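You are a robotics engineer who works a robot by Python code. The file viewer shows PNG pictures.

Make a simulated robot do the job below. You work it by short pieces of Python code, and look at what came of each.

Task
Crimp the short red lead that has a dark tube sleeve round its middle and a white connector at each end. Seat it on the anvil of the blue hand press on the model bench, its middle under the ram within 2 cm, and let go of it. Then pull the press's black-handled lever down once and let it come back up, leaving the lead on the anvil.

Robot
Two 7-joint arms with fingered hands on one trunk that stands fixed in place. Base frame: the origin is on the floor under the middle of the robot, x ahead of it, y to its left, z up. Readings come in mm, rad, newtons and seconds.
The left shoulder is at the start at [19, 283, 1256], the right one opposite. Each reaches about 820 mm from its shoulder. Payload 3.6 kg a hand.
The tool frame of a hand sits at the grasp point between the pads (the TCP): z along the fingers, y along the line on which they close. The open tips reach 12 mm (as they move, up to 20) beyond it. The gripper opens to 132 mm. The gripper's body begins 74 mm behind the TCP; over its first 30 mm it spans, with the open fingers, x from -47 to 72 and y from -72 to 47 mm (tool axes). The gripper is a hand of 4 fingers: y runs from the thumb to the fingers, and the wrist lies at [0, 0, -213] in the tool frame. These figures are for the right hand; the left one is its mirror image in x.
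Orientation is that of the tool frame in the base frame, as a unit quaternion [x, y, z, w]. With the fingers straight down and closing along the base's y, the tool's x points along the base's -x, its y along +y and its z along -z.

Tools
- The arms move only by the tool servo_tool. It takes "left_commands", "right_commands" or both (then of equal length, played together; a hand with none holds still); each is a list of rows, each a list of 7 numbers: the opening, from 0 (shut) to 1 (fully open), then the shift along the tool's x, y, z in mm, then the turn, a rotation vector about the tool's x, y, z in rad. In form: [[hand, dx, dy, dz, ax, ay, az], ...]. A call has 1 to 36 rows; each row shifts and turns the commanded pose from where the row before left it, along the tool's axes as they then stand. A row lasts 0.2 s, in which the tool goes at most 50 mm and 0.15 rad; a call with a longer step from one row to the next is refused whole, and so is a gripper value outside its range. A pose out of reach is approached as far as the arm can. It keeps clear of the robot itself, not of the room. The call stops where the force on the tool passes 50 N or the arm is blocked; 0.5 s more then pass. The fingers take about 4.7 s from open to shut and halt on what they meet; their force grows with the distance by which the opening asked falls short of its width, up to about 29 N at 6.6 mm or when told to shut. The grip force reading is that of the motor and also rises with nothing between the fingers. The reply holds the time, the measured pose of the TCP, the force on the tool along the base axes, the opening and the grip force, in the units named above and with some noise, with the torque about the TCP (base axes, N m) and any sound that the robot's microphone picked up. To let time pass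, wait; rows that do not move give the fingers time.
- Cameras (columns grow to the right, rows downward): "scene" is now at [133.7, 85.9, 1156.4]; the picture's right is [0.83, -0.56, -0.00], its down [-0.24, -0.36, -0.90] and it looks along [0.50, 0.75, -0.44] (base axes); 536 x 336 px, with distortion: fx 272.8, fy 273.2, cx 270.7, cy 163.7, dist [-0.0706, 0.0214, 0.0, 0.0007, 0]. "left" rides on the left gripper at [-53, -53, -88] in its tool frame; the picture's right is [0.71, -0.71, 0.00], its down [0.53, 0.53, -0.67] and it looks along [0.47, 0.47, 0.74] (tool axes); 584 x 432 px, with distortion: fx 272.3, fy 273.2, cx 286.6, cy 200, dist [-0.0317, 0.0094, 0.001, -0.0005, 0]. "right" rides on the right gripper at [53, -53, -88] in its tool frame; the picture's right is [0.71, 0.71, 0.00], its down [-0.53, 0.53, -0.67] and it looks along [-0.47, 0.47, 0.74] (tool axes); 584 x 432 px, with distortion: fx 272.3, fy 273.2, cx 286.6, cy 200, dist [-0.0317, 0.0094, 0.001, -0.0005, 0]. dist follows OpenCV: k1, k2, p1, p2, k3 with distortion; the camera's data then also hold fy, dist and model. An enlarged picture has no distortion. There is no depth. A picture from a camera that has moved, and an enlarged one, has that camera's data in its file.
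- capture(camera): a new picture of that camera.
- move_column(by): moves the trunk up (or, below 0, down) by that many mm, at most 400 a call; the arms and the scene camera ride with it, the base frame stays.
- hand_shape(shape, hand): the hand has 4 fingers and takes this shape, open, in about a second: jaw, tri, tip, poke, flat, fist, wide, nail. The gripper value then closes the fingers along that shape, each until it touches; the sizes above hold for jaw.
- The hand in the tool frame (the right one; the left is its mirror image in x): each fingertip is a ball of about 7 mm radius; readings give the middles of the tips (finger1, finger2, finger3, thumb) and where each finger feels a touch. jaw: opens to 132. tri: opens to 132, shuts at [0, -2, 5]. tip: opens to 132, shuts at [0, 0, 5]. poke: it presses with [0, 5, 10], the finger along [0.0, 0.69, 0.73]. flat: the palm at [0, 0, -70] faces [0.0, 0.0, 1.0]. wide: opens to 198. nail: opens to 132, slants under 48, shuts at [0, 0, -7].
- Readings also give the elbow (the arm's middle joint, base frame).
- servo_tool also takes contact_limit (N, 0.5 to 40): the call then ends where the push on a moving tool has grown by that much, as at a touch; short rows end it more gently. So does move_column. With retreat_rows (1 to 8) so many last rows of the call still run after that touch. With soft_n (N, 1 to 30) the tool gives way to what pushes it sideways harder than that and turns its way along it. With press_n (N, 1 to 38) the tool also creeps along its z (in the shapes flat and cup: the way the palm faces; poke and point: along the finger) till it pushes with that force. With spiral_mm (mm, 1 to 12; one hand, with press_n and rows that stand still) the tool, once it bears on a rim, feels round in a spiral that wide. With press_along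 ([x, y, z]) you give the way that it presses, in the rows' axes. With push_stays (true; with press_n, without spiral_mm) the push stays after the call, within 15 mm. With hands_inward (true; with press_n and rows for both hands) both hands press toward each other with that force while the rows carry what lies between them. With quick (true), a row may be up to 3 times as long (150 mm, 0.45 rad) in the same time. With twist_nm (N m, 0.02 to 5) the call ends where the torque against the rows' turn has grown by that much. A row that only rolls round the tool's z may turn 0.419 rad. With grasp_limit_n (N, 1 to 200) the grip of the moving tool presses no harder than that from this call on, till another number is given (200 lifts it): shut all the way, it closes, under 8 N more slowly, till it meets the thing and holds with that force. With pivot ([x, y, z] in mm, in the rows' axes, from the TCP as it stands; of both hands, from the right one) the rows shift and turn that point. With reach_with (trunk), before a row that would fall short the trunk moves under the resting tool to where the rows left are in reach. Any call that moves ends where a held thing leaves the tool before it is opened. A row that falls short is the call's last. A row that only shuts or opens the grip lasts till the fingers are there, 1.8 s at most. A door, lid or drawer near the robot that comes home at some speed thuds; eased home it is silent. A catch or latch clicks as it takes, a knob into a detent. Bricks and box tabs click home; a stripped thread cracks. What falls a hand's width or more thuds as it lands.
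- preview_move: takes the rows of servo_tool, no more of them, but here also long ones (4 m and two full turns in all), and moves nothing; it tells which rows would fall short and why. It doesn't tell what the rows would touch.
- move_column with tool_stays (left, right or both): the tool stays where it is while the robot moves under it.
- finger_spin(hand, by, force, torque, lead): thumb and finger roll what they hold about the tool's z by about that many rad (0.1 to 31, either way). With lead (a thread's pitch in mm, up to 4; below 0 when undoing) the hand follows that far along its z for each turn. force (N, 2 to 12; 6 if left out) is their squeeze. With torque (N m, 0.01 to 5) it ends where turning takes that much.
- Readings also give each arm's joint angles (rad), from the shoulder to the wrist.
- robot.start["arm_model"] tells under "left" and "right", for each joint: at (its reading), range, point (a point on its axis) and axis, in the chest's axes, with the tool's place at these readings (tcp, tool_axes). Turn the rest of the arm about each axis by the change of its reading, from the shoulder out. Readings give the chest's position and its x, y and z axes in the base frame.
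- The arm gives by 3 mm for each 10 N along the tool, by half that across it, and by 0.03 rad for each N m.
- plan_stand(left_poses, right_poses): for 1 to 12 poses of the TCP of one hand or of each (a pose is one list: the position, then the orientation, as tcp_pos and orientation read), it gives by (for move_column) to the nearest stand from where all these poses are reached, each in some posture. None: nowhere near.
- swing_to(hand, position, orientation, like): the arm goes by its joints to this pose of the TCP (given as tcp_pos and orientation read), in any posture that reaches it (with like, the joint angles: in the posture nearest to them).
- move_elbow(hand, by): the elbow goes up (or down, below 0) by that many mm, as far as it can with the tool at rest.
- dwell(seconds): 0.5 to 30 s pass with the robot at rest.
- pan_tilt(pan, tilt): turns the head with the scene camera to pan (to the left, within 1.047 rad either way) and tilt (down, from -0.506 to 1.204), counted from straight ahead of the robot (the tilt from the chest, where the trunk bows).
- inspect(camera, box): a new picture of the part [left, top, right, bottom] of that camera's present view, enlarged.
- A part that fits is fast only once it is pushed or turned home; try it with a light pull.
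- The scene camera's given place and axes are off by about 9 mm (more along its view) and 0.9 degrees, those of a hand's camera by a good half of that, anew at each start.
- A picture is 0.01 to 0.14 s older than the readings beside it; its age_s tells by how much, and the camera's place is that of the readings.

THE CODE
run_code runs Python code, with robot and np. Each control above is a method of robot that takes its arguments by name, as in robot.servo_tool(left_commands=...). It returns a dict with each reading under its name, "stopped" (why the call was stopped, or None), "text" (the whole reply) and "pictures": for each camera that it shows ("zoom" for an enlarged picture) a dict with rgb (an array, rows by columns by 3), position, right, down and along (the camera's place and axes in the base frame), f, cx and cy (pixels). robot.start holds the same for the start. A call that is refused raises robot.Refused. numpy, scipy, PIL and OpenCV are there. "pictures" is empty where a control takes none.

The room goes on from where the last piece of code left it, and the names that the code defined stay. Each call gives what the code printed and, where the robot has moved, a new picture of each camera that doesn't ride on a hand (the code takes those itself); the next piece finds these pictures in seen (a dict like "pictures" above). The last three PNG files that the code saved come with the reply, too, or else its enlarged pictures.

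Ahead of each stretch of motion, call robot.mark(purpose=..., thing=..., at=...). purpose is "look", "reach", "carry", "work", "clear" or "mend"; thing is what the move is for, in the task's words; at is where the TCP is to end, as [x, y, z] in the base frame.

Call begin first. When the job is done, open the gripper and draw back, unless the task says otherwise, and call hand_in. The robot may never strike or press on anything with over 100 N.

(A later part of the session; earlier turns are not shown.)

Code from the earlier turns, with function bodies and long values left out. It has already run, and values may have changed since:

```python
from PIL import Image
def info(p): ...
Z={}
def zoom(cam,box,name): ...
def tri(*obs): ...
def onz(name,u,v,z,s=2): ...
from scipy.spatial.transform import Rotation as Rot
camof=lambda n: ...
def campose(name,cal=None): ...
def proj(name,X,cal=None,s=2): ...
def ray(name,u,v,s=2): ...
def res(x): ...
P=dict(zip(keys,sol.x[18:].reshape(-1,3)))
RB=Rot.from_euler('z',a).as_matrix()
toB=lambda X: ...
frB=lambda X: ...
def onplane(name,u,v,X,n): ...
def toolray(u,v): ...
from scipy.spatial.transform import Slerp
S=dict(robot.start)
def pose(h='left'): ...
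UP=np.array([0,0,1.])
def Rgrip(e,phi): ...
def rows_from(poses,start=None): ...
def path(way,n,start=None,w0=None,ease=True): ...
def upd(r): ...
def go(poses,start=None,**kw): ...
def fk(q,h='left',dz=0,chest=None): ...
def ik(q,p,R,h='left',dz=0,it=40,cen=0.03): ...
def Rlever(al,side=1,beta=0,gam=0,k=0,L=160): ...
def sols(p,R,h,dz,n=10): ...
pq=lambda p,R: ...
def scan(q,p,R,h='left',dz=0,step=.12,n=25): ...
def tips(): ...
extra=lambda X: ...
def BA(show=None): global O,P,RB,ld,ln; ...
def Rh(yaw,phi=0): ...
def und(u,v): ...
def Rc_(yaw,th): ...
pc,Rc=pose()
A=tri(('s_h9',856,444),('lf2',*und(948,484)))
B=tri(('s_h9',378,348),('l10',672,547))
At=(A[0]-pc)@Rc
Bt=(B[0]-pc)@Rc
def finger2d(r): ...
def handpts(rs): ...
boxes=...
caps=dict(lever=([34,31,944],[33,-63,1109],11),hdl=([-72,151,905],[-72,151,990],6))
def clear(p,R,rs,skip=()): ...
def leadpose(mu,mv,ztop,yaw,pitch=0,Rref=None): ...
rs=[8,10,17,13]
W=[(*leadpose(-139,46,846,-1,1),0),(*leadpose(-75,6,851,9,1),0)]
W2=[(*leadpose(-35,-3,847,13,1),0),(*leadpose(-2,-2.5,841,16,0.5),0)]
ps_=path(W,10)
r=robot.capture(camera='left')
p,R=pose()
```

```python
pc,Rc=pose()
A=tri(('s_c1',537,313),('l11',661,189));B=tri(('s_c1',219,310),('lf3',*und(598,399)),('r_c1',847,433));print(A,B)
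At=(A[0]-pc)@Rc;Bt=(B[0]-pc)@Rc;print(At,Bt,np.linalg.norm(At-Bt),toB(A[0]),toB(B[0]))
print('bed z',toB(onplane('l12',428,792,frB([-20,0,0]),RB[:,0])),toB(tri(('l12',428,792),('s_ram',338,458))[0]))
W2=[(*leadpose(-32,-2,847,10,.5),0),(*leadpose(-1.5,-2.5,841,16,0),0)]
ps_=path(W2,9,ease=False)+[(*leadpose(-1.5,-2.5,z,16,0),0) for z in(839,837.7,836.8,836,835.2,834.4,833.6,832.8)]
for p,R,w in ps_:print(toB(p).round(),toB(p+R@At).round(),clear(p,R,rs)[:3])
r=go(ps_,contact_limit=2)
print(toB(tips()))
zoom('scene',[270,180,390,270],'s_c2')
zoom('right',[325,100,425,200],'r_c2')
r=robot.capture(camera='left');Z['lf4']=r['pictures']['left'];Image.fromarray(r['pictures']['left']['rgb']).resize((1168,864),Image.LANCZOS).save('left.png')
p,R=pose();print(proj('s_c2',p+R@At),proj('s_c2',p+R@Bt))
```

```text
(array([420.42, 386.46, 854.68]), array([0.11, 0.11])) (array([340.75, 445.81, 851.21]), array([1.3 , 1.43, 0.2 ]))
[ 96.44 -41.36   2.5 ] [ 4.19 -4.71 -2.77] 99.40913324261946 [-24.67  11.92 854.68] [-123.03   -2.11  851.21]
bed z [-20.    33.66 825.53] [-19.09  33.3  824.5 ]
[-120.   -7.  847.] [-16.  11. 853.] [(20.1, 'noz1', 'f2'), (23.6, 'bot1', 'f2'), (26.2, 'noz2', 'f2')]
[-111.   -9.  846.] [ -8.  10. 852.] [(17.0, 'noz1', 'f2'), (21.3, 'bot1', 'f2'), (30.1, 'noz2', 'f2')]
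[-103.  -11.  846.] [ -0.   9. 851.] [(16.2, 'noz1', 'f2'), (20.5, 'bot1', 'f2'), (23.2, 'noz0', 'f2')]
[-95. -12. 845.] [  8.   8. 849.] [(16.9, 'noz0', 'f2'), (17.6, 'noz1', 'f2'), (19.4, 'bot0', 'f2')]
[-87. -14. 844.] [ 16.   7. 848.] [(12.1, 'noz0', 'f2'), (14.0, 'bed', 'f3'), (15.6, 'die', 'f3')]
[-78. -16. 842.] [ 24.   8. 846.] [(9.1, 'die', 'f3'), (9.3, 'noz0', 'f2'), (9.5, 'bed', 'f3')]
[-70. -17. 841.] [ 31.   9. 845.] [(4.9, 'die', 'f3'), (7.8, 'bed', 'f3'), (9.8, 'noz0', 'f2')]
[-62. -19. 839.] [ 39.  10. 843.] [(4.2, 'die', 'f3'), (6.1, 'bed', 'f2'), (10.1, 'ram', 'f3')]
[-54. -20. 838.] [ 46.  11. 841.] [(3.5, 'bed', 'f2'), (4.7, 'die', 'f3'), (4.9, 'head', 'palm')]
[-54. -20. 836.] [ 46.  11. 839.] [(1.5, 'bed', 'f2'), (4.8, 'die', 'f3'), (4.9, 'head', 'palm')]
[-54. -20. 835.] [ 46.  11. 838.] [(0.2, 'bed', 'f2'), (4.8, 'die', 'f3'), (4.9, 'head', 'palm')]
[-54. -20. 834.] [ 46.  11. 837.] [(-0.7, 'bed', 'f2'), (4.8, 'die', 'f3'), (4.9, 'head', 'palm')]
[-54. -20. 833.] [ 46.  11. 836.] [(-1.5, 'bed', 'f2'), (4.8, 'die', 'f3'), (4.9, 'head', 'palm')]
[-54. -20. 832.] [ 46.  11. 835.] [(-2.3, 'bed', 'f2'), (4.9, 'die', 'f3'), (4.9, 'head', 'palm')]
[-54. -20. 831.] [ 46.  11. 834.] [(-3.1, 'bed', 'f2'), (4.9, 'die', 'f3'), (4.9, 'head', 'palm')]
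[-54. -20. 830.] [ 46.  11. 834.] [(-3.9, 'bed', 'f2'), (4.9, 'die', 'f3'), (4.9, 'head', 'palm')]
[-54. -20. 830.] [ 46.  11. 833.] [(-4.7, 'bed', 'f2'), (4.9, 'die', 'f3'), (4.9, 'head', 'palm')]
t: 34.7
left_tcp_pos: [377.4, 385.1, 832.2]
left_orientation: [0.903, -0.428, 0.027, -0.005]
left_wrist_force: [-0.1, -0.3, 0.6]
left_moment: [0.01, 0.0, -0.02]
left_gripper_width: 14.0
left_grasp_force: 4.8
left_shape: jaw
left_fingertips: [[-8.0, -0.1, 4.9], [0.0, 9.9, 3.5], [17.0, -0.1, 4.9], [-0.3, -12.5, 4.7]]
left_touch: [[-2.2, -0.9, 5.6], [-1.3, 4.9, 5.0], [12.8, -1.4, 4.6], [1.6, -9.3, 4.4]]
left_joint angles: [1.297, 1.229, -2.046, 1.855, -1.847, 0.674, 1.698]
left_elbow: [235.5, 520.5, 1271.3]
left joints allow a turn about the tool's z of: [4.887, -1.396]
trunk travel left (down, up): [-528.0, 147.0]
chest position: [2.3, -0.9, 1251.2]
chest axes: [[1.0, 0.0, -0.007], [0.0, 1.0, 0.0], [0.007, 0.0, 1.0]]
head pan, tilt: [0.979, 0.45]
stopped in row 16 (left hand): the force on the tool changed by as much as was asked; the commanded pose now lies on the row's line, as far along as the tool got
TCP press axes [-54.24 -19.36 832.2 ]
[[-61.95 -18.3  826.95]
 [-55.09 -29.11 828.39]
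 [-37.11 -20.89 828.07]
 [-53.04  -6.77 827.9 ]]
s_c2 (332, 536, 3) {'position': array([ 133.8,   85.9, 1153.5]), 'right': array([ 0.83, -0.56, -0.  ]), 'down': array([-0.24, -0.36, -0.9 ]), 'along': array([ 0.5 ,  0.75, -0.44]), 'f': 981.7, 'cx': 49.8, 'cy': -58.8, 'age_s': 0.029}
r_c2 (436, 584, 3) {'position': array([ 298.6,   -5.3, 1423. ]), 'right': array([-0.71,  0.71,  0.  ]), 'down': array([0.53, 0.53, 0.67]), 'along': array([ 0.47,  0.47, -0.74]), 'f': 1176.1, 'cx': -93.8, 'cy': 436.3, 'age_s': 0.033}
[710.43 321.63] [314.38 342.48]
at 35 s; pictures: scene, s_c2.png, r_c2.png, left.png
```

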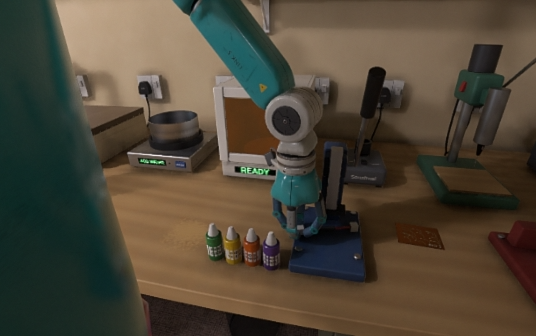

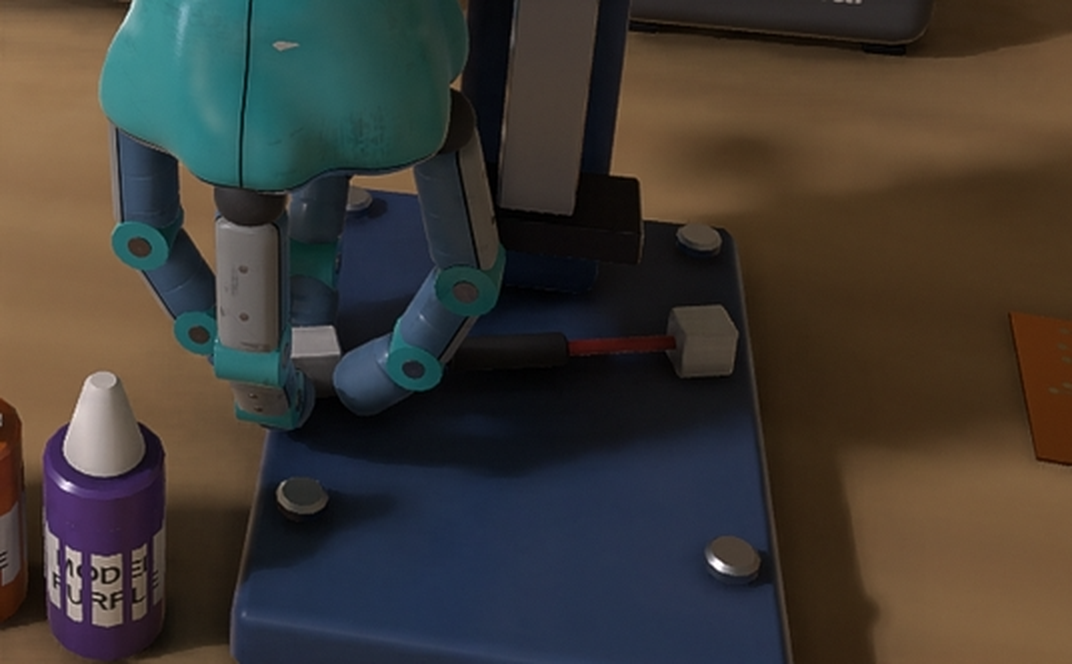

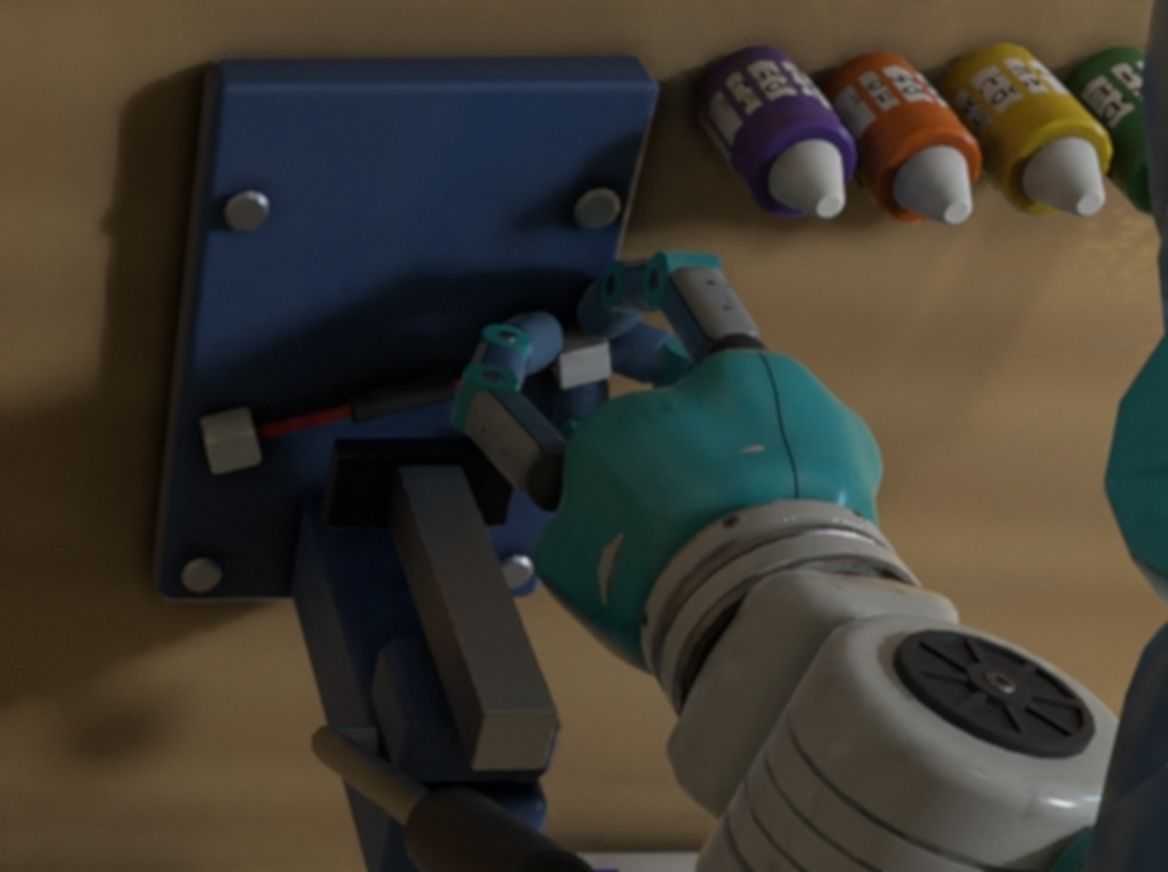

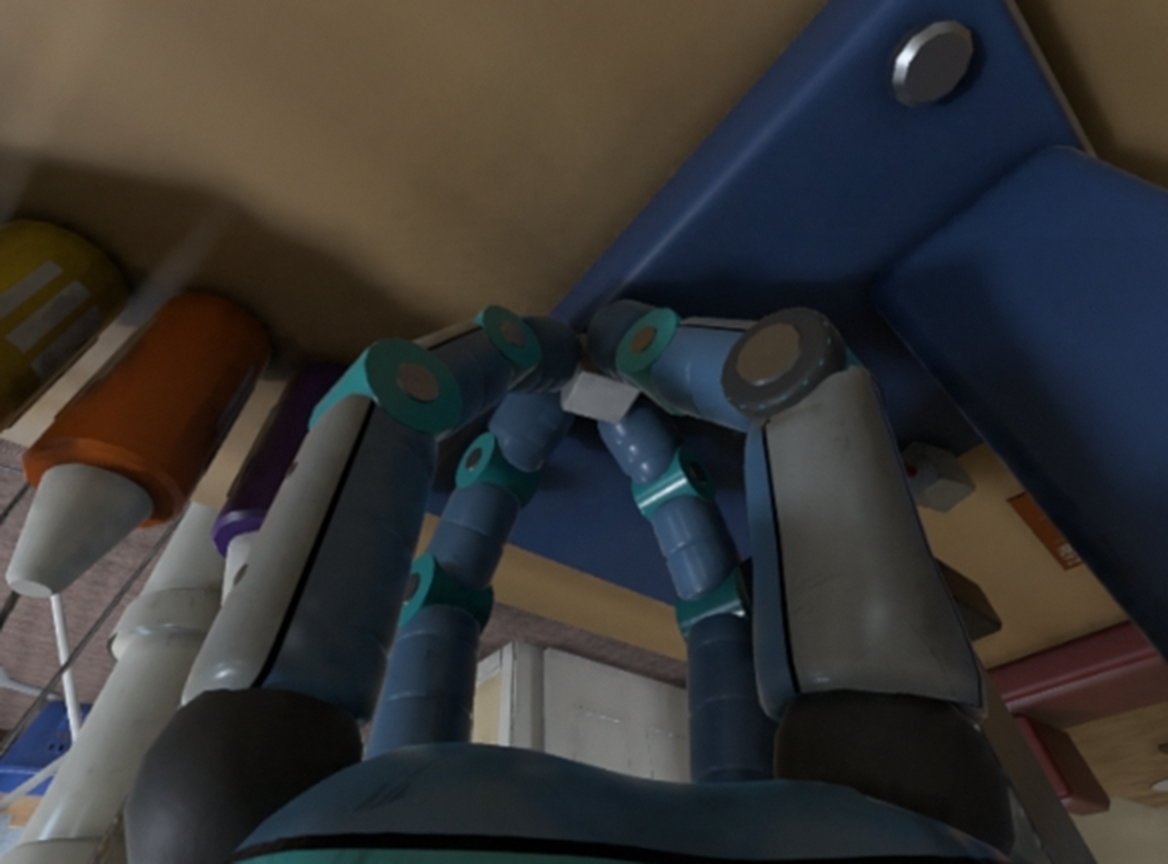

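```python
A=tri(('s_c2',707,322),('r_c2',233,453),('lf4',*und(945,494)));B=tri(('s_c2',313,341),('r_c2',584,366),('lf4',*und(598,399)));print(toB(A[0]),A[1],toB(B[0]),B[1],toB((A[0]+B[0])/2))
HUB=np.array([33.6,31,944.])
def lev(al,gam=10,k=None,back=0,L=158,off=0):
    p,R=Rlever(al,gam=gam,k=KK if k is None else k,L=L);return p+R[:,2]*(30-back),R
for k in range(4):print(k,(lev(30,k=k)[1]@[-.707,-.707,0])@RB)
KK=int(np.argmax([((lev(30,k=k)[1]@[-.707,-.707,0])@RB)[1] for k in range(4)]))
pc,Rc=pose();U=RB[:,0];V=RB[:,1]
rel=[(pc,Rc,30),(pc+[0,0,6],Rc,30),(pc-2*U+[0,0,14],Rc,30)]
for gam in(0,12):
    pre=lev(30,gam,back=70)
    sl=Slerp([0,1],Rot.from_matrix([Rc,pre[1]]))
    way=[(pc-25*U+[0,0,36],Rc,32),(frB([-88,-22,940]),sl(.22).as_matrix(),42),(frB([-70,-35,1040]),sl(.68).as_matrix(),56),(*pre,58)]
    seq=rel+path(way,18,start=rel[-1][:2],w0=30)+[(*lev(a,gam),0) for a in(30,45,60,75,90,105,115)]
    q=S['left_joint angles']
    for p,R,w in seq:
        q,e,ps=ik(q,p,R,it=10,cen=0.0);print(toB(p).round(),q,round(e,1),toB(ps[3]).round(),clear(p,R,[w/2+7]*4,('bed',))[:2])
    print(robot.preview_move(left_commands=rows_from(seq))['text'])
```

```text
[ 44.67  12.08 835.02] [0.47 0.53 0.37] [-50.97 -15.58 835.65] [0.91 0.54 1.36] [ -3.15  -1.75 835.34]
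0 [ 0.   -0.5   0.87]
1 [-0.17 -0.85 -0.49]
2 [ 0.    0.5  -0.87]
3 [0.17 0.85 0.49]
[-54. -19. 832.] [ 1.29  1.23 -2.05  1.85 -1.84  0.67  1.69] 0.0 [-249.  -21. 1267.] [(3.8, 'bolt-47', 'f2'), (4.1, 'die', 'f3')]
[-54. -19. 838.] [ 1.31  1.24 -2.05  1.86 -1.83  0.68  1.68] 0.0 [-252.  -22. 1272.] [(4.0, 'die', 'f3'), (4.5, 'head', 'palm')]
[-56. -19. 846.] [ 1.32  1.26 -2.05  1.88 -1.82  0.69  1.68] 0.0 [-256.  -22. 1277.] [(3.9, 'die', 'f3'), (5.4, 'head', 'palm')]
[-62. -19. 850.] [ 1.33  1.28 -2.05  1.9  -1.83  0.69  1.67] 0.0 [-263.  -23. 1281.] [(3.8, 'die', 'f3'), (8.0, 'ram', 'f3')]
[-71. -19. 857.] [ 1.34  1.32 -2.06  1.93 -1.83  0.69  1.66] 0.0 [-273.  -25. 1287.] [(6.0, 'die', 'f3'), (9.5, 'noz0', 'f2')]
[-79. -19. 868.] [ 1.36  1.36 -2.06  1.96 -1.82  0.71  1.64] 0.0 [-283.  -28. 1295.] [(10.6, 'noz0', 'f2'), (13.2, 'die', 'f3')]
[-83. -20. 883.] [ 1.37  1.44 -2.07  2.05 -1.94  0.67  1.67] 0.0 [-305.  -35. 1305.] [(15.5, 'noz0', 'f2'), (24.3, 'die', 'f3')]
[-86. -21. 903.] [ 1.38  1.54 -2.06  2.14 -2.07  0.64  1.69] 0.0 [-331.  -45. 1316.] [(28.6, 'noz0', 'f2'), (35.9, 'ram', 'f3')]
[-88. -22. 926.] [ 1.38  1.64 -2.05  2.23 -2.2   0.59  1.69] 0.0 [-359.  -60. 1326.] [(42.6, 'ram', 'f3'), (44.4, 'head', 'f3')]
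[-88. -22. 947.] [ 1.36  1.74 -2.04  2.29 -2.34  0.52  1.69] 0.0 [-385.  -77. 1333.] [(46.6, 'ram', 'f3'), (48.9, 'head', 'f3')]
[-87. -23. 968.] [ 1.32  1.84 -2.02  2.34 -2.55  0.41  1.73] 0.0 [-408.  -95. 1339.] [(49.3, 'head', 'th'), (50.5, 'ram', 'f3')]
[-84. -25. 989.] [ 1.26  1.92 -1.98  2.37 -2.84  0.29  1.91] 10.7 [-425. -112. 1344.] [(51.2, 'head', 'th'), (52.8, 'ram', 'f3')]
[ -80.  -28. 1008.] [ 1.5   1.98 -2.25  2.4  -2.84  0.22  2.26] 186.6 [-439. -127. 1346.] [(61.9, 'head', 'th'), (62.1, 'ram', 'f3')]
[ -75.  -31. 1025.] [ 2.06  2.21 -2.55  2.36 -2.84  0.06  1.55] 142.9 [-477. -168. 1310.] [(70.7, 'head', 'f1'), (73.2, 'lever', 'f3')]
[ -70.  -35. 1040.] [ 2.1   2.3  -2.55  2.35 -2.81 -0.05  1.3 ] 179.5 [-489. -185. 1292.] [(70.3, 'lever', 'f3'), (70.8, 'head', 'f1')]
[ -62.  -38. 1052.] [ 2.14  2.33 -2.55  2.32 -2.69 -0.18  1.08] 210.2 [-492. -190. 1284.] [(65.1, 'lever', 'f3'), (70.2, 'ram', 'f1')]
[ -49.  -41. 1061.] [ 2.13  2.27 -2.55  2.3  -2.38 -0.34  0.7 ] 246.1 [-483. -176. 1297.] [(55.8, 'lever', 'f3'), (67.5, 'ram', 'f1')]
[ -35.  -43. 1069.] [ 1.6   1.81 -2.55  2.22 -1.88 -0.8   0.29] 4.2 [-403.  -93. 1342.] [(45.5, 'lever', 'f3'), (65.2, 'ram', 'f2')]
[ -23.  -45. 1075.] [ 1.57  1.73 -2.54  2.18 -1.88 -0.91  0.25] 0.0 [-384.  -78. 1339.] [(36.3, 'lever', 'f3'), (64.8, 'ram', 'f2')]
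[ -13.  -47. 1079.] [ 1.54  1.68 -2.52  2.15 -1.88 -0.98  0.23] 0.0 [-370.  -68. 1336.] [(28.9, 'lever', 'th'), (63.4, 'ram', 'f2')]
[  -6.  -48. 1081.] [ 1.53  1.64 -2.5   2.13 -1.88 -1.03  0.21] 0.0 [-361.  -63. 1333.] [(24.2, 'lever', 'th'), (63.2, 'ram', 'f2')]
[  64.  -48. 1081.] [ 1.52  1.45 -2.39  2.1  -1.64 -0.99  0.1 ] 0.0 [-305.  -38. 1325.] [(2.0, 'lever', 'th'), (58.4, 'ram', 'palm')]
[  64.  -81. 1056.] [ 1.42  1.38 -2.37  2.15 -1.58 -1.06 -0.31] 0.0 [-290.  -31. 1303.] [(-11.0, 'lever', 'f1'), (55.7, 'ram', 'palm')]
[  64. -106. 1023.] [ 1.31  1.28 -2.35  2.14 -1.54 -1.14 -0.69] 0.0 [-270.  -24. 1273.] [(23.1, 'lever', 'f1'), (59.2, 'ram', 'palm')]
[  64. -122.  985.] [ 1.2   1.17 -2.33  2.07 -1.53 -1.22 -1.01] 0.0 [-251.  -23. 1237.] [(53.3, 'lever', 'cam'), (64.1, 'noz2', 'wrist')]
[  64. -127.  944.] [ 1.11  1.07 -2.32  1.95 -1.54 -1.27 -1.26] 0.0 [-235.  -26. 1202.] [(29.2, 'noz2', 'wrist'), (33.1, 'noz1', 'wrist')]
[  64. -122.  903.] [ 1.02  0.98 -2.3   1.78 -1.55 -1.32 -1.47] 0.0 [-223.  -34. 1169.] [(-6.0, 'noz2', 'wrist'), (0.1, 'noz1', 'wrist')]
[  64. -112.  877.] [ 0.97  0.92 -2.3   1.66 -1.56 -1.34 -1.58] 0.0 [-216.  -41. 1150.] [(-27.4, 'noz2', 'wrist'), (-21.9, 'bot2', 'wrist')]
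every row is in reach
left fingertips at the last pose, as now bent (base frame): [[401.0, 234.0, 885.0], [405.0, 239.0, 874.0], [395.0, 228.0, 861.0], [391.0, 223.0, 882.0]]
[-54. -19. 832.] [ 1.29  1.23 -2.05  1.85 -1.84  0.67  1.69] 0.0 [-249.  -21. 1267.] [(3.8, 'bolt-47', 'f2'), (4.1, 'die', 'f3')]
[-54. -19. 838.] [ 1.31  1.24 -2.05  1.86 -1.83  0.68  1.68] 0.0 [-252.  -22. 1272.] [(4.0, 'die', 'f3'), (4.5, 'head', 'palm')]
[-56. -19. 846.] [ 1.32  1.26 -2.05  1.88 -1.82  0.69  1.68] 0.0 [-256.  -22. 1277.] [(3.9, 'die', 'f3'), (5.4, 'head', 'palm')]
[-62. -19. 850.] [ 1.33  1.28 -2.05  1.9  -1.83  0.69  1.67] 0.0 [-263.  -23. 1281.] [(3.8, 'die', 'f3'), (8.0, 'ram', 'f3')]
[-72. -19. 857.] [ 1.34  1.32 -2.06  1.93 -1.83  0.69  1.66] 0.0 [-273.  -25. 1287.] [(6.1, 'die', 'f3'), (9.4, 'noz0', 'f2')]
[-79. -19. 868.] [ 1.36  1.36 -2.06  1.96 -1.82  0.71  1.64] 0.0 [-283.  -28. 1295.] [(10.7, 'noz0', 'f2'), (13.3, 'die', 'f3')]
[-83. -20. 883.] [ 1.37  1.44 -2.07  2.05 -1.92  0.67  1.64] 0.0 [-305.  -35. 1306.] [(16.0, 'noz0', 'f2'), (24.8, 'die', 'f3')]
[-86. -21. 904.] [ 1.38  1.54 -2.07  2.13 -2.02  0.62  1.62] 0.0 [-332.  -46. 1317.] [(29.7, 'noz0', 'f2'), (36.4, 'ram', 'f3')]
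[-88. -22. 926.] [ 1.4   1.65 -2.06  2.2  -2.1   0.56  1.57] 0.0 [-359.  -61. 1327.] [(43.4, 'ram', 'f3'), (45.4, 'head', 'f3')]
[-88. -22. 948.] [ 1.4   1.75 -2.06  2.26 -2.18  0.48  1.5 ] 0.0 [-385.  -77. 1335.] [(47.8, 'ram', 'f3'), (50.2, 'head', 'f3')]
[-87. -23. 969.] [ 1.39  1.84 -2.06  2.3  -2.26  0.35  1.42] 0.0 [-408.  -96. 1341.] [(47.3, 'head', 'th'), (51.9, 'ram', 'f3')]
[-84. -25. 989.] [ 1.37  1.92 -2.07  2.31 -2.33  0.2   1.34] 0.0 [-425. -112. 1345.] [(48.4, 'head', 'th'), (54.4, 'ram', 'th')]
[ -80.  -28. 1008.] [ 1.41  1.97 -2.13  2.31 -2.46  0.04  1.34] 0.0 [-437. -125. 1348.] [(58.6, 'head', 'th'), (59.1, 'ram', 'th')]
[ -75.  -32. 1025.] [ 1.6   2.02 -2.33  2.28 -2.48 -0.11  1.22] 0.0 [-446. -134. 1345.] [(67.9, 'head', 'f1'), (69.6, 'ram', 'th')]
[ -70.  -35. 1040.] [ 1.66  2.03 -2.42  2.25 -2.47 -0.27  1.1 ] 0.0 [-448. -136. 1342.] [(68.0, 'head', 'f1'), (70.1, 'lever', 'th')]
[ -61.  -38. 1053.] [ 1.7   2.   -2.49  2.2  -2.42 -0.42  0.96] 0.0 [-442. -130. 1342.] [(63.4, 'lever', 'th'), (67.5, 'ram', 'f1')]
[ -49.  -39. 1063.] [ 1.72  1.92 -2.53  2.16 -2.34 -0.56  0.82] 0.0 [-427. -115. 1344.] [(53.3, 'lever', 'th'), (65.8, 'ram', 'f1')]
[ -35.  -40. 1071.] [ 1.71  1.84 -2.55  2.11 -2.27 -0.7   0.71] 0.0 [-407.  -98. 1347.] [(42.8, 'lever', 'th'), (66.8, 'ram', 'f2')]
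[ -22.  -40. 1078.] [ 1.68  1.76 -2.53  2.07 -2.23 -0.8   0.64] 0.0 [-389.  -84. 1347.] [(33.9, 'lever', 'th'), (65.3, 'ram', 'f2')]
[ -12.  -40. 1082.] [ 1.65  1.71 -2.51  2.04 -2.21 -0.87  0.59] 0.0 [-375.  -74. 1346.] [(27.7, 'lever', 'th'), (62.9, 'ram', 'f2')]
[  -6.  -41. 1085.] [ 1.64  1.67 -2.5   2.01 -2.2  -0.92  0.57] 0.0 [-366.  -69. 1345.] [(24.1, 'lever', 'th'), (62.2, 'ram', 'f2')]
[  63.  -53. 1078.] [ 1.58  1.48 -2.38  2.02 -1.95 -0.85  0.41] 0.0 [-311.  -42. 1336.] [(2.2, 'lever', 'th'), (60.0, 'ram', 'palm')]
[  63.  -85. 1051.] [ 1.48  1.47 -2.32  2.12 -1.8  -0.79 -0.08] 0.0 [-310.  -39. 1320.] [(-11.6, 'lever', 'f1'), (56.0, 'ram', 'palm')]
[  63. -109. 1018.] [ 1.35  1.4  -2.28  2.17 -1.63 -0.8  -0.57] 0.0 [-299.  -32. 1295.] [(13.0, 'lever', 'cam'), (58.2, 'ram', 'palm')]
[  63. -123.  979.] [ 1.24  1.3  -2.25  2.15 -1.5  -0.88 -1.01] 0.0 [-281.  -26. 1263.] [(35.4, 'lever', 'cam'), (66.1, 'ram', 'palm')]
[  63. -127.  938.] [ 1.13  1.19 -2.24  2.07 -1.42 -0.98 -1.35] 0.0 [-262.  -25. 1227.] [(63.6, 'noz2', 'wrist'), (64.2, 'noz0', 'palm')]
[  63. -120.  897.] [ 1.04  1.08 -2.22  1.94 -1.4  -1.06 -1.61] 0.0 [-247.  -29. 1191.] [(28.5, 'noz2', 'wrist'), (31.0, 'noz1', 'wrist')]
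[  63. -110.  872.] [ 0.98  1.02 -2.21  1.83 -1.39 -1.12 -1.75] 0.0 [-238.  -35. 1169.] [(5.2, 'noz2', 'wrist'), (8.5, 'noz1', 'wrist')]
every row is in reach
left fingertips at the last pose, as now bent (base frame): [[404.0, 236.0, 878.0], [406.0, 243.0, 868.0], [395.0, 232.0, 855.0], [394.0, 225.0, 875.0]]
at 35 s; pictures: scene
```

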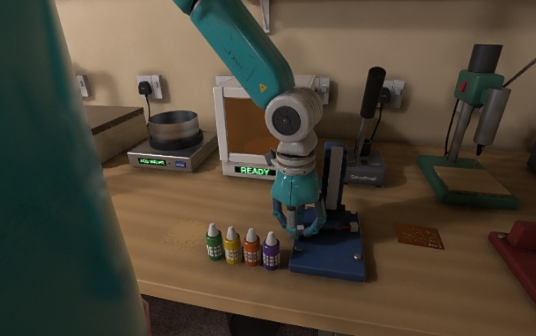

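```python
pc,Rc=pose()
rel=[(pc,Rc,28),(pc+[0,0,2],Rc,28),(pc+[0,0,8]-.5*V,Rc,28),(pc-2*U-V+[0,0,15],Rc,28),(pc-10*U-V+[0,0,20],Rc,28),(pc-20*U+[0,0,27],Rc,28),(pc-28*U+V+[0,0,40],Rc,28)]
robot.mark(purpose='clear',thing='short red lead',at=[float(x) for x in rel[-1][0]])
r=go(rel)
zoom('scene',[270,180,390,270],'s_c3')
zoom('right',[325,100,425,200],'r_c3');
```

```text
t: 37.5
left_tcp_pos: [359.8, 405.1, 873.3]
left_orientation: [0.903, -0.428, 0.028, -0.006]
left_wrist_force: [0.4, 0.0, 0.0]
left_moment: [0.0, -0.01, -0.02]
left_gripper_width: 28.8
left_grasp_force: 0.0
left_shape: jaw
left_fingertips: [[-19.5, 0.2, 5.2], [-0.7, 20.5, 4.9], [21.5, 0.1, 5.2], [-0.3, -19.6, 4.3]]
left_joint angles: [1.358, 1.384, -2.047, 1.984, -1.824, 0.724, 1.637]
left_elbow: [202.4, 543.2, 1297.6]
left joints allow a turn about the tool's z of: [4.712, -1.396]
trunk travel left (down, up): [-528.0, 147.0]
chest position: [2.4, -0.8, 1251.2]
chest axes: [[1.0, 0.0, -0.0071], [0.0, 1.0, -0.0001], [0.0071, 0.0001, 1.0]]
head pan, tilt: [0.979, 0.45]
TCP press axes [-80.82 -17.57 873.3 ]
s_c3 (332, 536, 3) {'position': array([ 133.9,   85.9, 1153.5]), 'right': array([ 0.83, -0.56, -0.  ]), 'down': array([-0.24, -0.36, -0.9 ]), 'along': array([ 0.5 ,  0.75, -0.44]), 'f': 981.7, 'cx': 49.8, 'cy': -58.8, 'age_s': 0.047}
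r_c3 (436, 584, 3) {'position': array([ 298.7,   -5.2, 1423. ]), 'right': array([-0.71,  0.71,  0.  ]), 'down': array([0.53, 0.53, 0.67]), 'along': array([ 0.47,  0.47, -0.74]), 'f': 1176.1, 'cx': -93.8, 'cy': 436.3, 'age_s': 0.05}
at 37 s; pictures: scene, s_c3.png, r_c3.png
```

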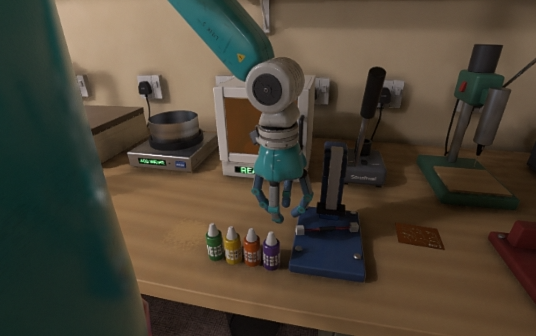

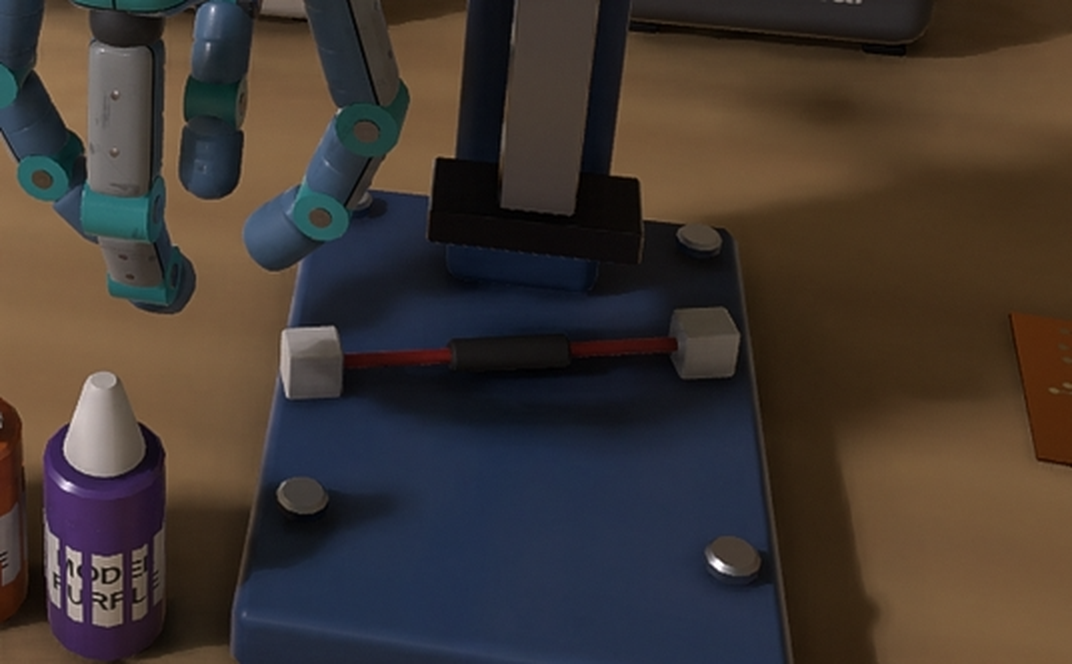

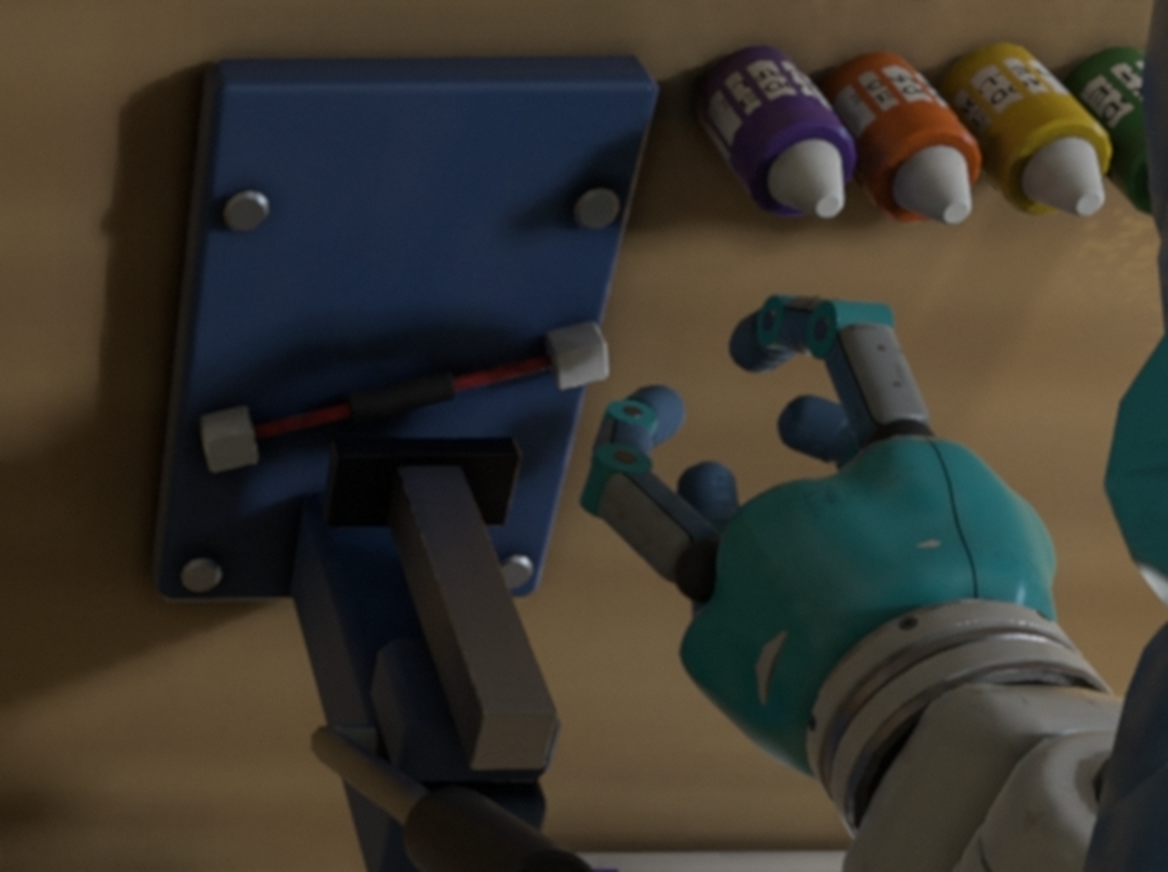

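```python
print('sleeve',toB(tri(('s_c3',510,353),('r_c3',402,396))[0]))
GAM=15
pc,Rc=pose();pre=lev(29.8,GAM,back=68)
sl=Slerp([0,1],Rot.from_matrix([Rc,pre[1]]))
way=[(frB([-88,-20,945]),sl(.24).as_matrix(),40),(frB([-68,-32,1042]),sl(.68).as_matrix(),56),(*pre,58)]
seq=path(way,18,w0=29)
print(np.abs(np.array([np.linalg.norm(x[4:]) for x in rows_from(seq)])).max(),min(clear(p,R,[w/2+7]*4)[0] for p,R,w in seq))
t=robot.preview_move(left_commands=rows_from(seq+[(*lev(a,GAM),0) for a in(30,45,60,75,90,105,115)]))['text'];print(t)
assert t.startswith('every')
robot.mark(purpose='reach',thing="press's black-handled lever",at=[float(x) for x in lev(29.8,GAM)[0]])
r=go(seq)
r=robot.capture(camera='left');Z['lf5']=r['pictures']['left'];Image.fromarray(r['pictures']['left']['rgb']).resize((1168,864),Image.LANCZOS).save('left.png')
print(proj('lf5',P['handtop']),proj('lf5',frB([33.6,-30.5,1051.5])),proj('lf5',frB(HUB)))
zoom('scene',[280,40,420,190],'s_v1');
```

```text
sleeve [ -2.53  -2.78 829.89]
0.1454381777291067 (17.7, 'noz0', 'f2')
every row is in reach
left fingertips at the last pose, as now bent (base frame): [[407.0, 238.0, 886.0], [410.0, 253.0, 861.0], [391.0, 234.0, 849.0], [389.0, 220.0, 874.0]]
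t: 42.4
left_tcp_pos: [397.5, 332.8, 1084.8]
left_orientation: [-0.306, 0.686, -0.654, 0.092]
left_wrist_force: [0.9, 0.0, 0.5]
left_moment: [0.03, 0.0, -0.01]
left_gripper_width: 57.4
left_grasp_force: 0.1
left_shape: jaw
left_fingertips: [[-34.6, 0.5, 4.8], [0.2, 35.0, 5.3], [34.8, -0.8, 5.1], [-0.3, -35.2, 5.5]]
left_joint angles: [1.471, 1.716, -2.26, 2.002, 0.801, 0.857, -2.436]
left_elbow: [108.9, 574.7, 1335.3]
left joints allow a turn about the tool's z of: [0.524, -5.411]
trunk travel left (down, up): [-528.0, 147.0]
chest position: [2.3, -0.8, 1251.7]
chest axes: [[1.0, 0.0, -0.007], [0.0, 1.0, -0.0001], [0.007, 0.0001, 1.0]]
head pan, tilt: [0.979, 0.45]
TCP press axes [  -3.12  -42.31 1084.8 ]
[699.98 289.72] [444.35 291.21] [-26.96 295.84]
s_v1 (332, 536, 3) {'position': array([ 133.9,   85.9, 1154.1]), 'right': array([ 0.83, -0.56, -0.  ]), 'down': array([-0.24, -0.36, -0.9 ]), 'along': array([ 0.5 ,  0.75, -0.44]), 'f': 586.6, 'cx': 92.4, 'cy': 274.0, 'age_s': 0.022}
at 42 s; pictures: scene, left.png, s_v1.png
```

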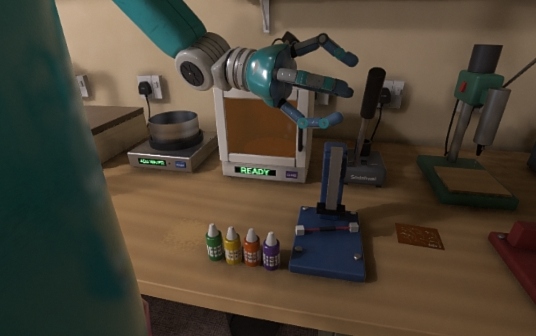

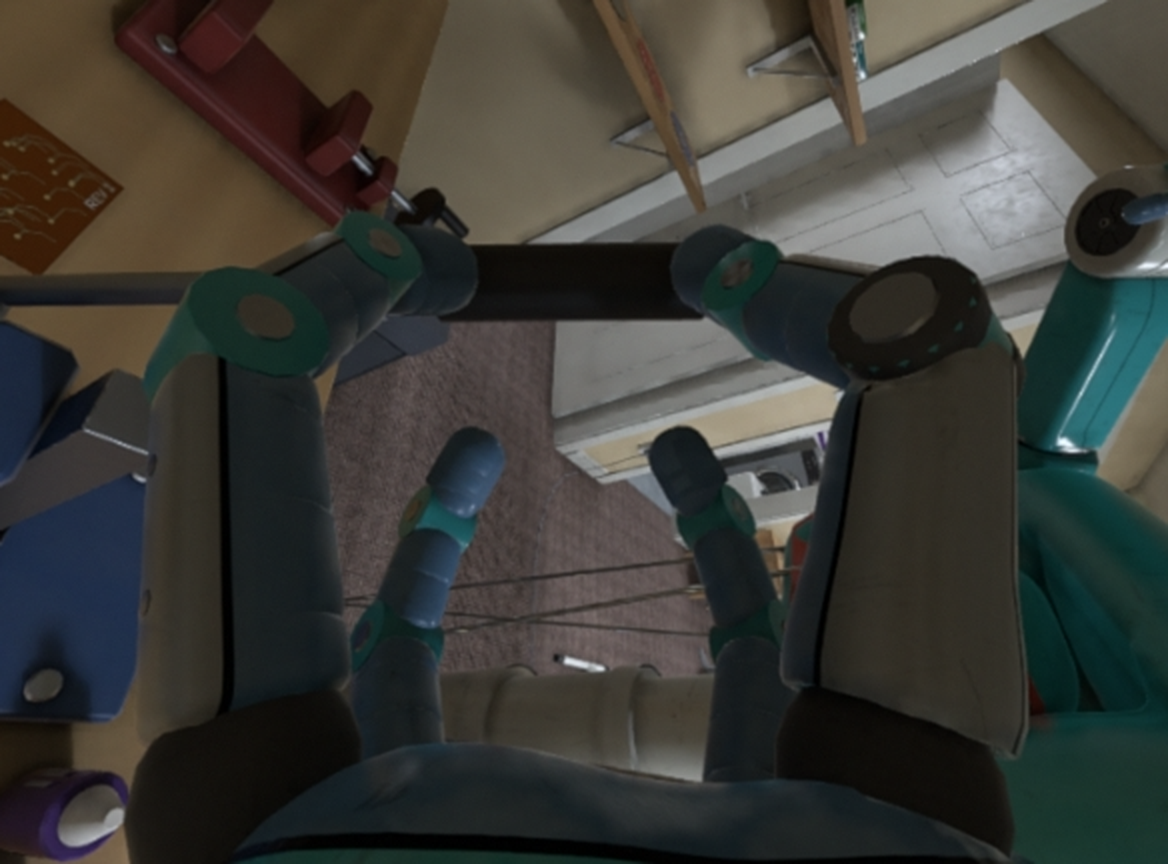

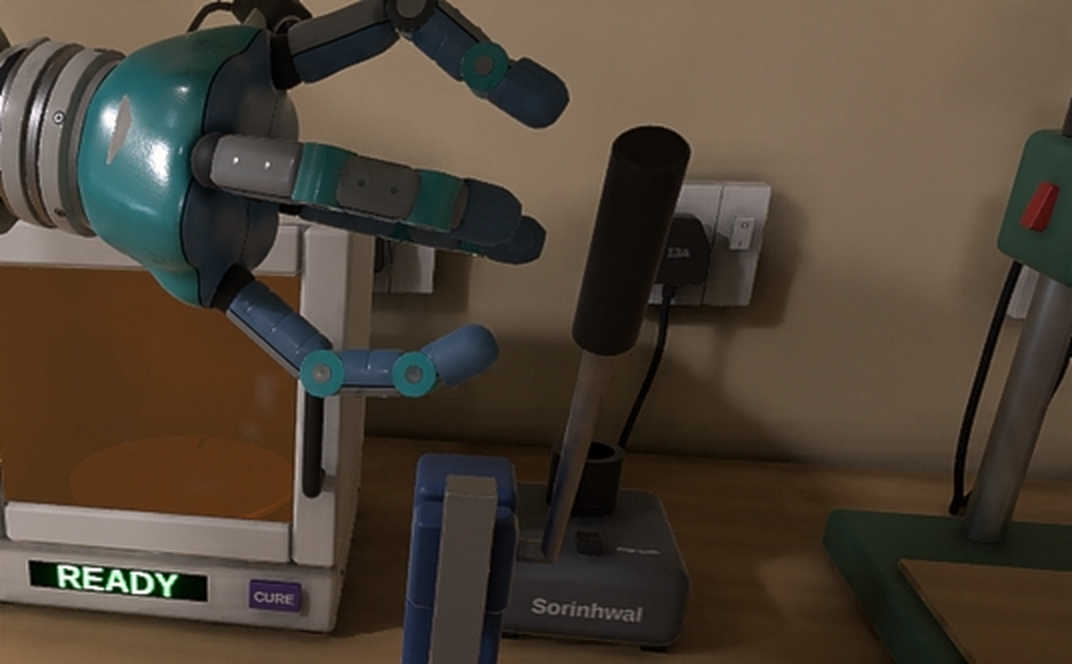

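```python
for k,back in((3,0),(2,8)):
    seq=[(*lev(29.8,GAM,k=kk,back=68),58) for kk in np.linspace(3,k,5)[1:]]+[(*lev(a,GAM,k=k,back=back,L=160),0) for a in np.arange(30,116,7)]
    print(k,robot.preview_move(left_commands=rows_from(seq))['text'])
    q=S['left_joint angles']
    for p,R,w in seq:
        q,e,ps=ik(q,p,R,it=10,cen=0.03);print(toB(p).round(),q,round(e,1),toB(ps[3]).round(),clear(p,R,[w/2+7]*4,('lever',) if w==0 else ())[:2])
zoom('left',[0,100,110,260],'l13');print(proj('l13',frB(HUB)),proj('l13',P['ramtopFL']),proj('l13',P['ramtopRR']))
print(toB(onplane('lf5',*und(570,281),frB([33.4,0,0]),U)),toB(onplane('lf5',*und(20,290),frB([33.8,0,0]),U)),toB(onplane('lf5',*und(180,287),frB([33.8,0,0]),U)))
```

```text
3 every row is in reach
left fingertips at the last pose, as now bent (base frame): [[412.0, 241.0, 903.0], [417.0, 264.0, 859.0], [385.0, 232.0, 839.0], [381.0, 209.0, 882.0]]
[  -3.  -39. 1086.] [ 1.44  1.72 -2.22  1.99  0.79  0.86 -2.42] 0.0 [-378.  -72. 1334.] [(23.0, 'lever', 'th'), (61.8, 'ram', 'f2')]
[  -3.  -39. 1086.] [ 1.41  1.72 -2.19  1.99  0.79  0.85 -2.41] 0.0 [-379.  -73. 1332.] [(23.0, 'lever', 'th'), (61.8, 'ram', 'f2')]
[  -3.  -39. 1086.] [ 1.39  1.72 -2.16  1.99  0.78  0.85 -2.41] 0.0 [-381.  -74. 1331.] [(23.0, 'lever', 'th'), (61.8, 'ram', 'f2')]
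[  -3.  -39. 1086.] [ 1.37  1.73 -2.13  1.99  0.77  0.84 -2.4 ] 0.0 [-382.  -74. 1330.] [(23.0, 'lever', 'th'), (61.8, 'ram', 'f2')]
[  63.  -56. 1079.] [ 1.34  1.57 -2.03  2.02  0.98  0.71 -2.55] 0.0 [-340.  -49. 1314.] [(62.5, 'ram', 'palm'), (77.0, 'head', 'palm')]
[  63.  -71. 1067.] [ 1.27  1.57 -1.98  2.08  1.04  0.64 -2.77] 0.0 [-344.  -49. 1307.] [(59.9, 'ram', 'palm'), (76.0, 'head', 'palm')]
[  63.  -86. 1054.] [ 1.16  1.57 -1.88  2.13  1.11  0.57 -2.98] 7.5 [-349.  -50. 1295.] [(58.2, 'ram', 'palm'), (75.9, 'head', 'palm')]
[  63.  -98. 1039.] [ 0.81  1.56 -1.5   2.17  1.12  0.44 -2.98] 61.9 [-369.  -57. 1263.] [(58.3, 'ram', 'palm'), (76.6, 'head', 'palm')]
[  63. -109. 1022.] [ 0.27  1.43 -0.88  2.18  0.8   0.21 -2.98] 34.4 [-402.  -84. 1199.] [(59.5, 'ram', 'palm'), (77.9, 'head', 'palm')]
[  63. -117. 1005.] [ 0.11  1.32 -0.72  2.18  0.48  0.1  -2.97] 0.0 [-412. -102. 1162.] [(62.1, 'ram', 'palm'), (80.0, 'head', 'palm')]
[  63. -124.  986.] [ 0.05  1.25 -0.68  2.17  0.26  0.05 -2.96] 0.0 [-415. -116. 1137.] [(65.9, 'ram', 'palm'), (82.7, 'head', 'palm')]
[  63. -128.  967.] [ 0.    1.18 -0.66  2.15  0.07  0.02 -2.95] 0.0 [-416. -128. 1116.] [(70.5, 'ram', 'palm'), (86.0, 'head', 'palm')]
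[  63. -129.  947.] [-0.04  1.11 -0.65  2.12 -0.12  0.   -2.95] 0.0 [-416. -142. 1097.] [(74.4, 'ram', 'palm'), (76.9, 'noz0', 'palm')]
[  63. -128.  928.] [-0.07  1.04 -0.64  2.07 -0.31  0.01 -2.94] 0.0 [-415. -156. 1079.] [(62.0, 'noz0', 'palm'), (66.2, 'noz2', 'wrist')]
[  63. -125.  909.] [-0.1   0.97 -0.62  2.02 -0.49  0.03 -2.94] 0.0 [-413. -172. 1061.] [(47.9, 'noz0', 'palm'), (49.9, 'noz2', 'wrist')]
[  63. -120.  890.] [-0.14  0.88 -0.57  1.95 -0.67  0.07 -2.95] 0.0 [-409. -192. 1042.] [(33.5, 'noz2', 'wrist'), (35.1, 'noz1', 'wrist')]
[  63. -112.  872.] [-0.18  0.77 -0.5   1.87 -0.87  0.14 -2.96] 0.0 [-402. -218. 1020.] [(17.1, 'noz2', 'wrist'), (19.0, 'noz1', 'wrist')]
2 every row is in reach
left fingertips at the last pose, as now bent (base frame): [[411.0, 268.0, 861.0], [379.0, 236.0, 841.0], [374.0, 213.0, 884.0], [406.0, 245.0, 905.0]]
[  -3.  -39. 1086.] [ 1.48  1.71 -2.27  1.99  0.81  0.86 -2.04] 0.0 [-376.  -72. 1336.] [(17.3, 'lever', 'f3'), (64.4, 'ram', 'f1')]
[  -3.  -39. 1086.] [ 1.49  1.71 -2.28  1.99  0.81  0.87 -1.65] 0.0 [-375.  -71. 1336.] [(14.6, 'lever', 'f3'), (53.3, 'ram', 'f1')]
[  -3.  -39. 1086.] [ 1.5   1.7  -2.3   1.99  0.81  0.87 -1.26] 0.0 [-374.  -71. 1337.] [(17.0, 'lever', 'f3'), (51.9, 'ram', 'f1')]
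[  -3.  -39. 1086.] [ 1.51  1.7  -2.31  1.99  0.82  0.87 -0.87] 0.0 [-374.  -71. 1338.] [(23.0, 'lever', 'f3'), (61.8, 'ram', 'f1')]
[  55.  -54. 1080.] [ 1.46  1.56 -2.2   2.01  1.01  0.77 -1.01] 0.0 [-335.  -49. 1327.] [(25.9, 'ram', 'cam'), (30.5, 'head', 'cam')]
[  55.  -70. 1068.] [ 1.4   1.57 -2.15  2.08  1.07  0.7  -1.22] 0.0 [-339.  -49. 1320.] [(22.8, 'ram', 'cam'), (28.1, 'head', 'cam')]
[  55.  -84. 1055.] [ 1.32  1.56 -2.09  2.13  1.15  0.65 -1.46] 0.0 [-341.  -49. 1311.] [(19.2, 'ram', 'cam'), (26.6, 'head', 'cam')]
[  55.  -97. 1040.] [ 1.25  1.55 -2.04  2.17  1.25  0.61 -1.72] 0.0 [-341.  -47. 1300.] [(16.8, 'ram', 'cam'), (26.1, 'head', 'cam')]
[  55. -108. 1024.] [ 1.17  1.52 -1.99  2.19  1.36  0.6  -1.99] 0.0 [-340.  -45. 1288.] [(16.2, 'ram', 'cam'), (26.7, 'head', 'cam')]
[  55. -116. 1006.] [ 1.09  1.48 -1.96  2.2   1.47  0.6  -2.25] 0.0 [-336.  -43. 1273.] [(17.7, 'ram', 'cam'), (28.4, 'head', 'cam')]
[  55. -123.  988.] [ 1.03  1.44 -1.94  2.2   1.57  0.63 -2.5 ] 0.0 [-331.  -41. 1257.] [(20.9, 'ram', 'cam'), (31.0, 'head', 'cam')]
[  55. -127.  969.] [ 0.98  1.39 -1.93  2.18  1.64  0.67 -2.71] 0.0 [-325.  -39. 1241.] [(24.6, 'ram', 'cam'), (34.4, 'head', 'cam')]
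[  55. -129.  949.] [ 0.93  1.34 -1.93  2.15  1.68  0.71 -2.9 ] 0.0 [-318.  -38. 1224.] [(27.6, 'ram', 'cam'), (37.7, 'head', 'cam')]
[  55. -128.  930.] [ 0.92  1.28 -1.97  2.1   1.72  0.78 -2.98] 21.3 [-306.  -37. 1210.] [(29.5, 'ram', 'cam'), (40.0, 'head', 'cam')]
[  55. -126.  911.] [ 0.97  1.2  -2.09  2.04  1.75  0.9  -2.98] 56.5 [-282.  -32. 1201.] [(30.4, 'ram', 'cam'), (41.0, 'head', 'cam')]
[  55. -120.  892.] [ 1.08  1.07 -2.29  1.97  1.81  1.09 -2.98] 79.8 [-239.  -27. 1198.] [(30.3, 'ram', 'cam'), (31.6, 'noz0', 'palm')]
[  55. -113.  874.] [ 1.21  0.86 -2.55  1.89  1.94  1.36 -2.98] 97.2 [-170.  -32. 1194.] [(18.3, 'noz2', 'wrist'), (21.0, 'noz0', 'palm')]
l13 (436, 584, 3) {'position': array([ 409.4,  438.4, 1133. ]), 'right': array([-0.35, -0.35,  0.87]), 'down': array([-0.93,  0.26, -0.27]), 'along': array([-0.12, -0.9 , -0.42]), 'f': 726.7, 'cx': 853.4, 'cy': 273.8, 'age_s': 0.042}
[104.28 268.79] [554.55 716.49] [465.76 477.3 ]
[  33.4   -43.79 1081.46] [ 33.8   27.73 955.4 ] [ 33.8    6.18 993.15]
at 42 s; pictures: scene, l13.png
```

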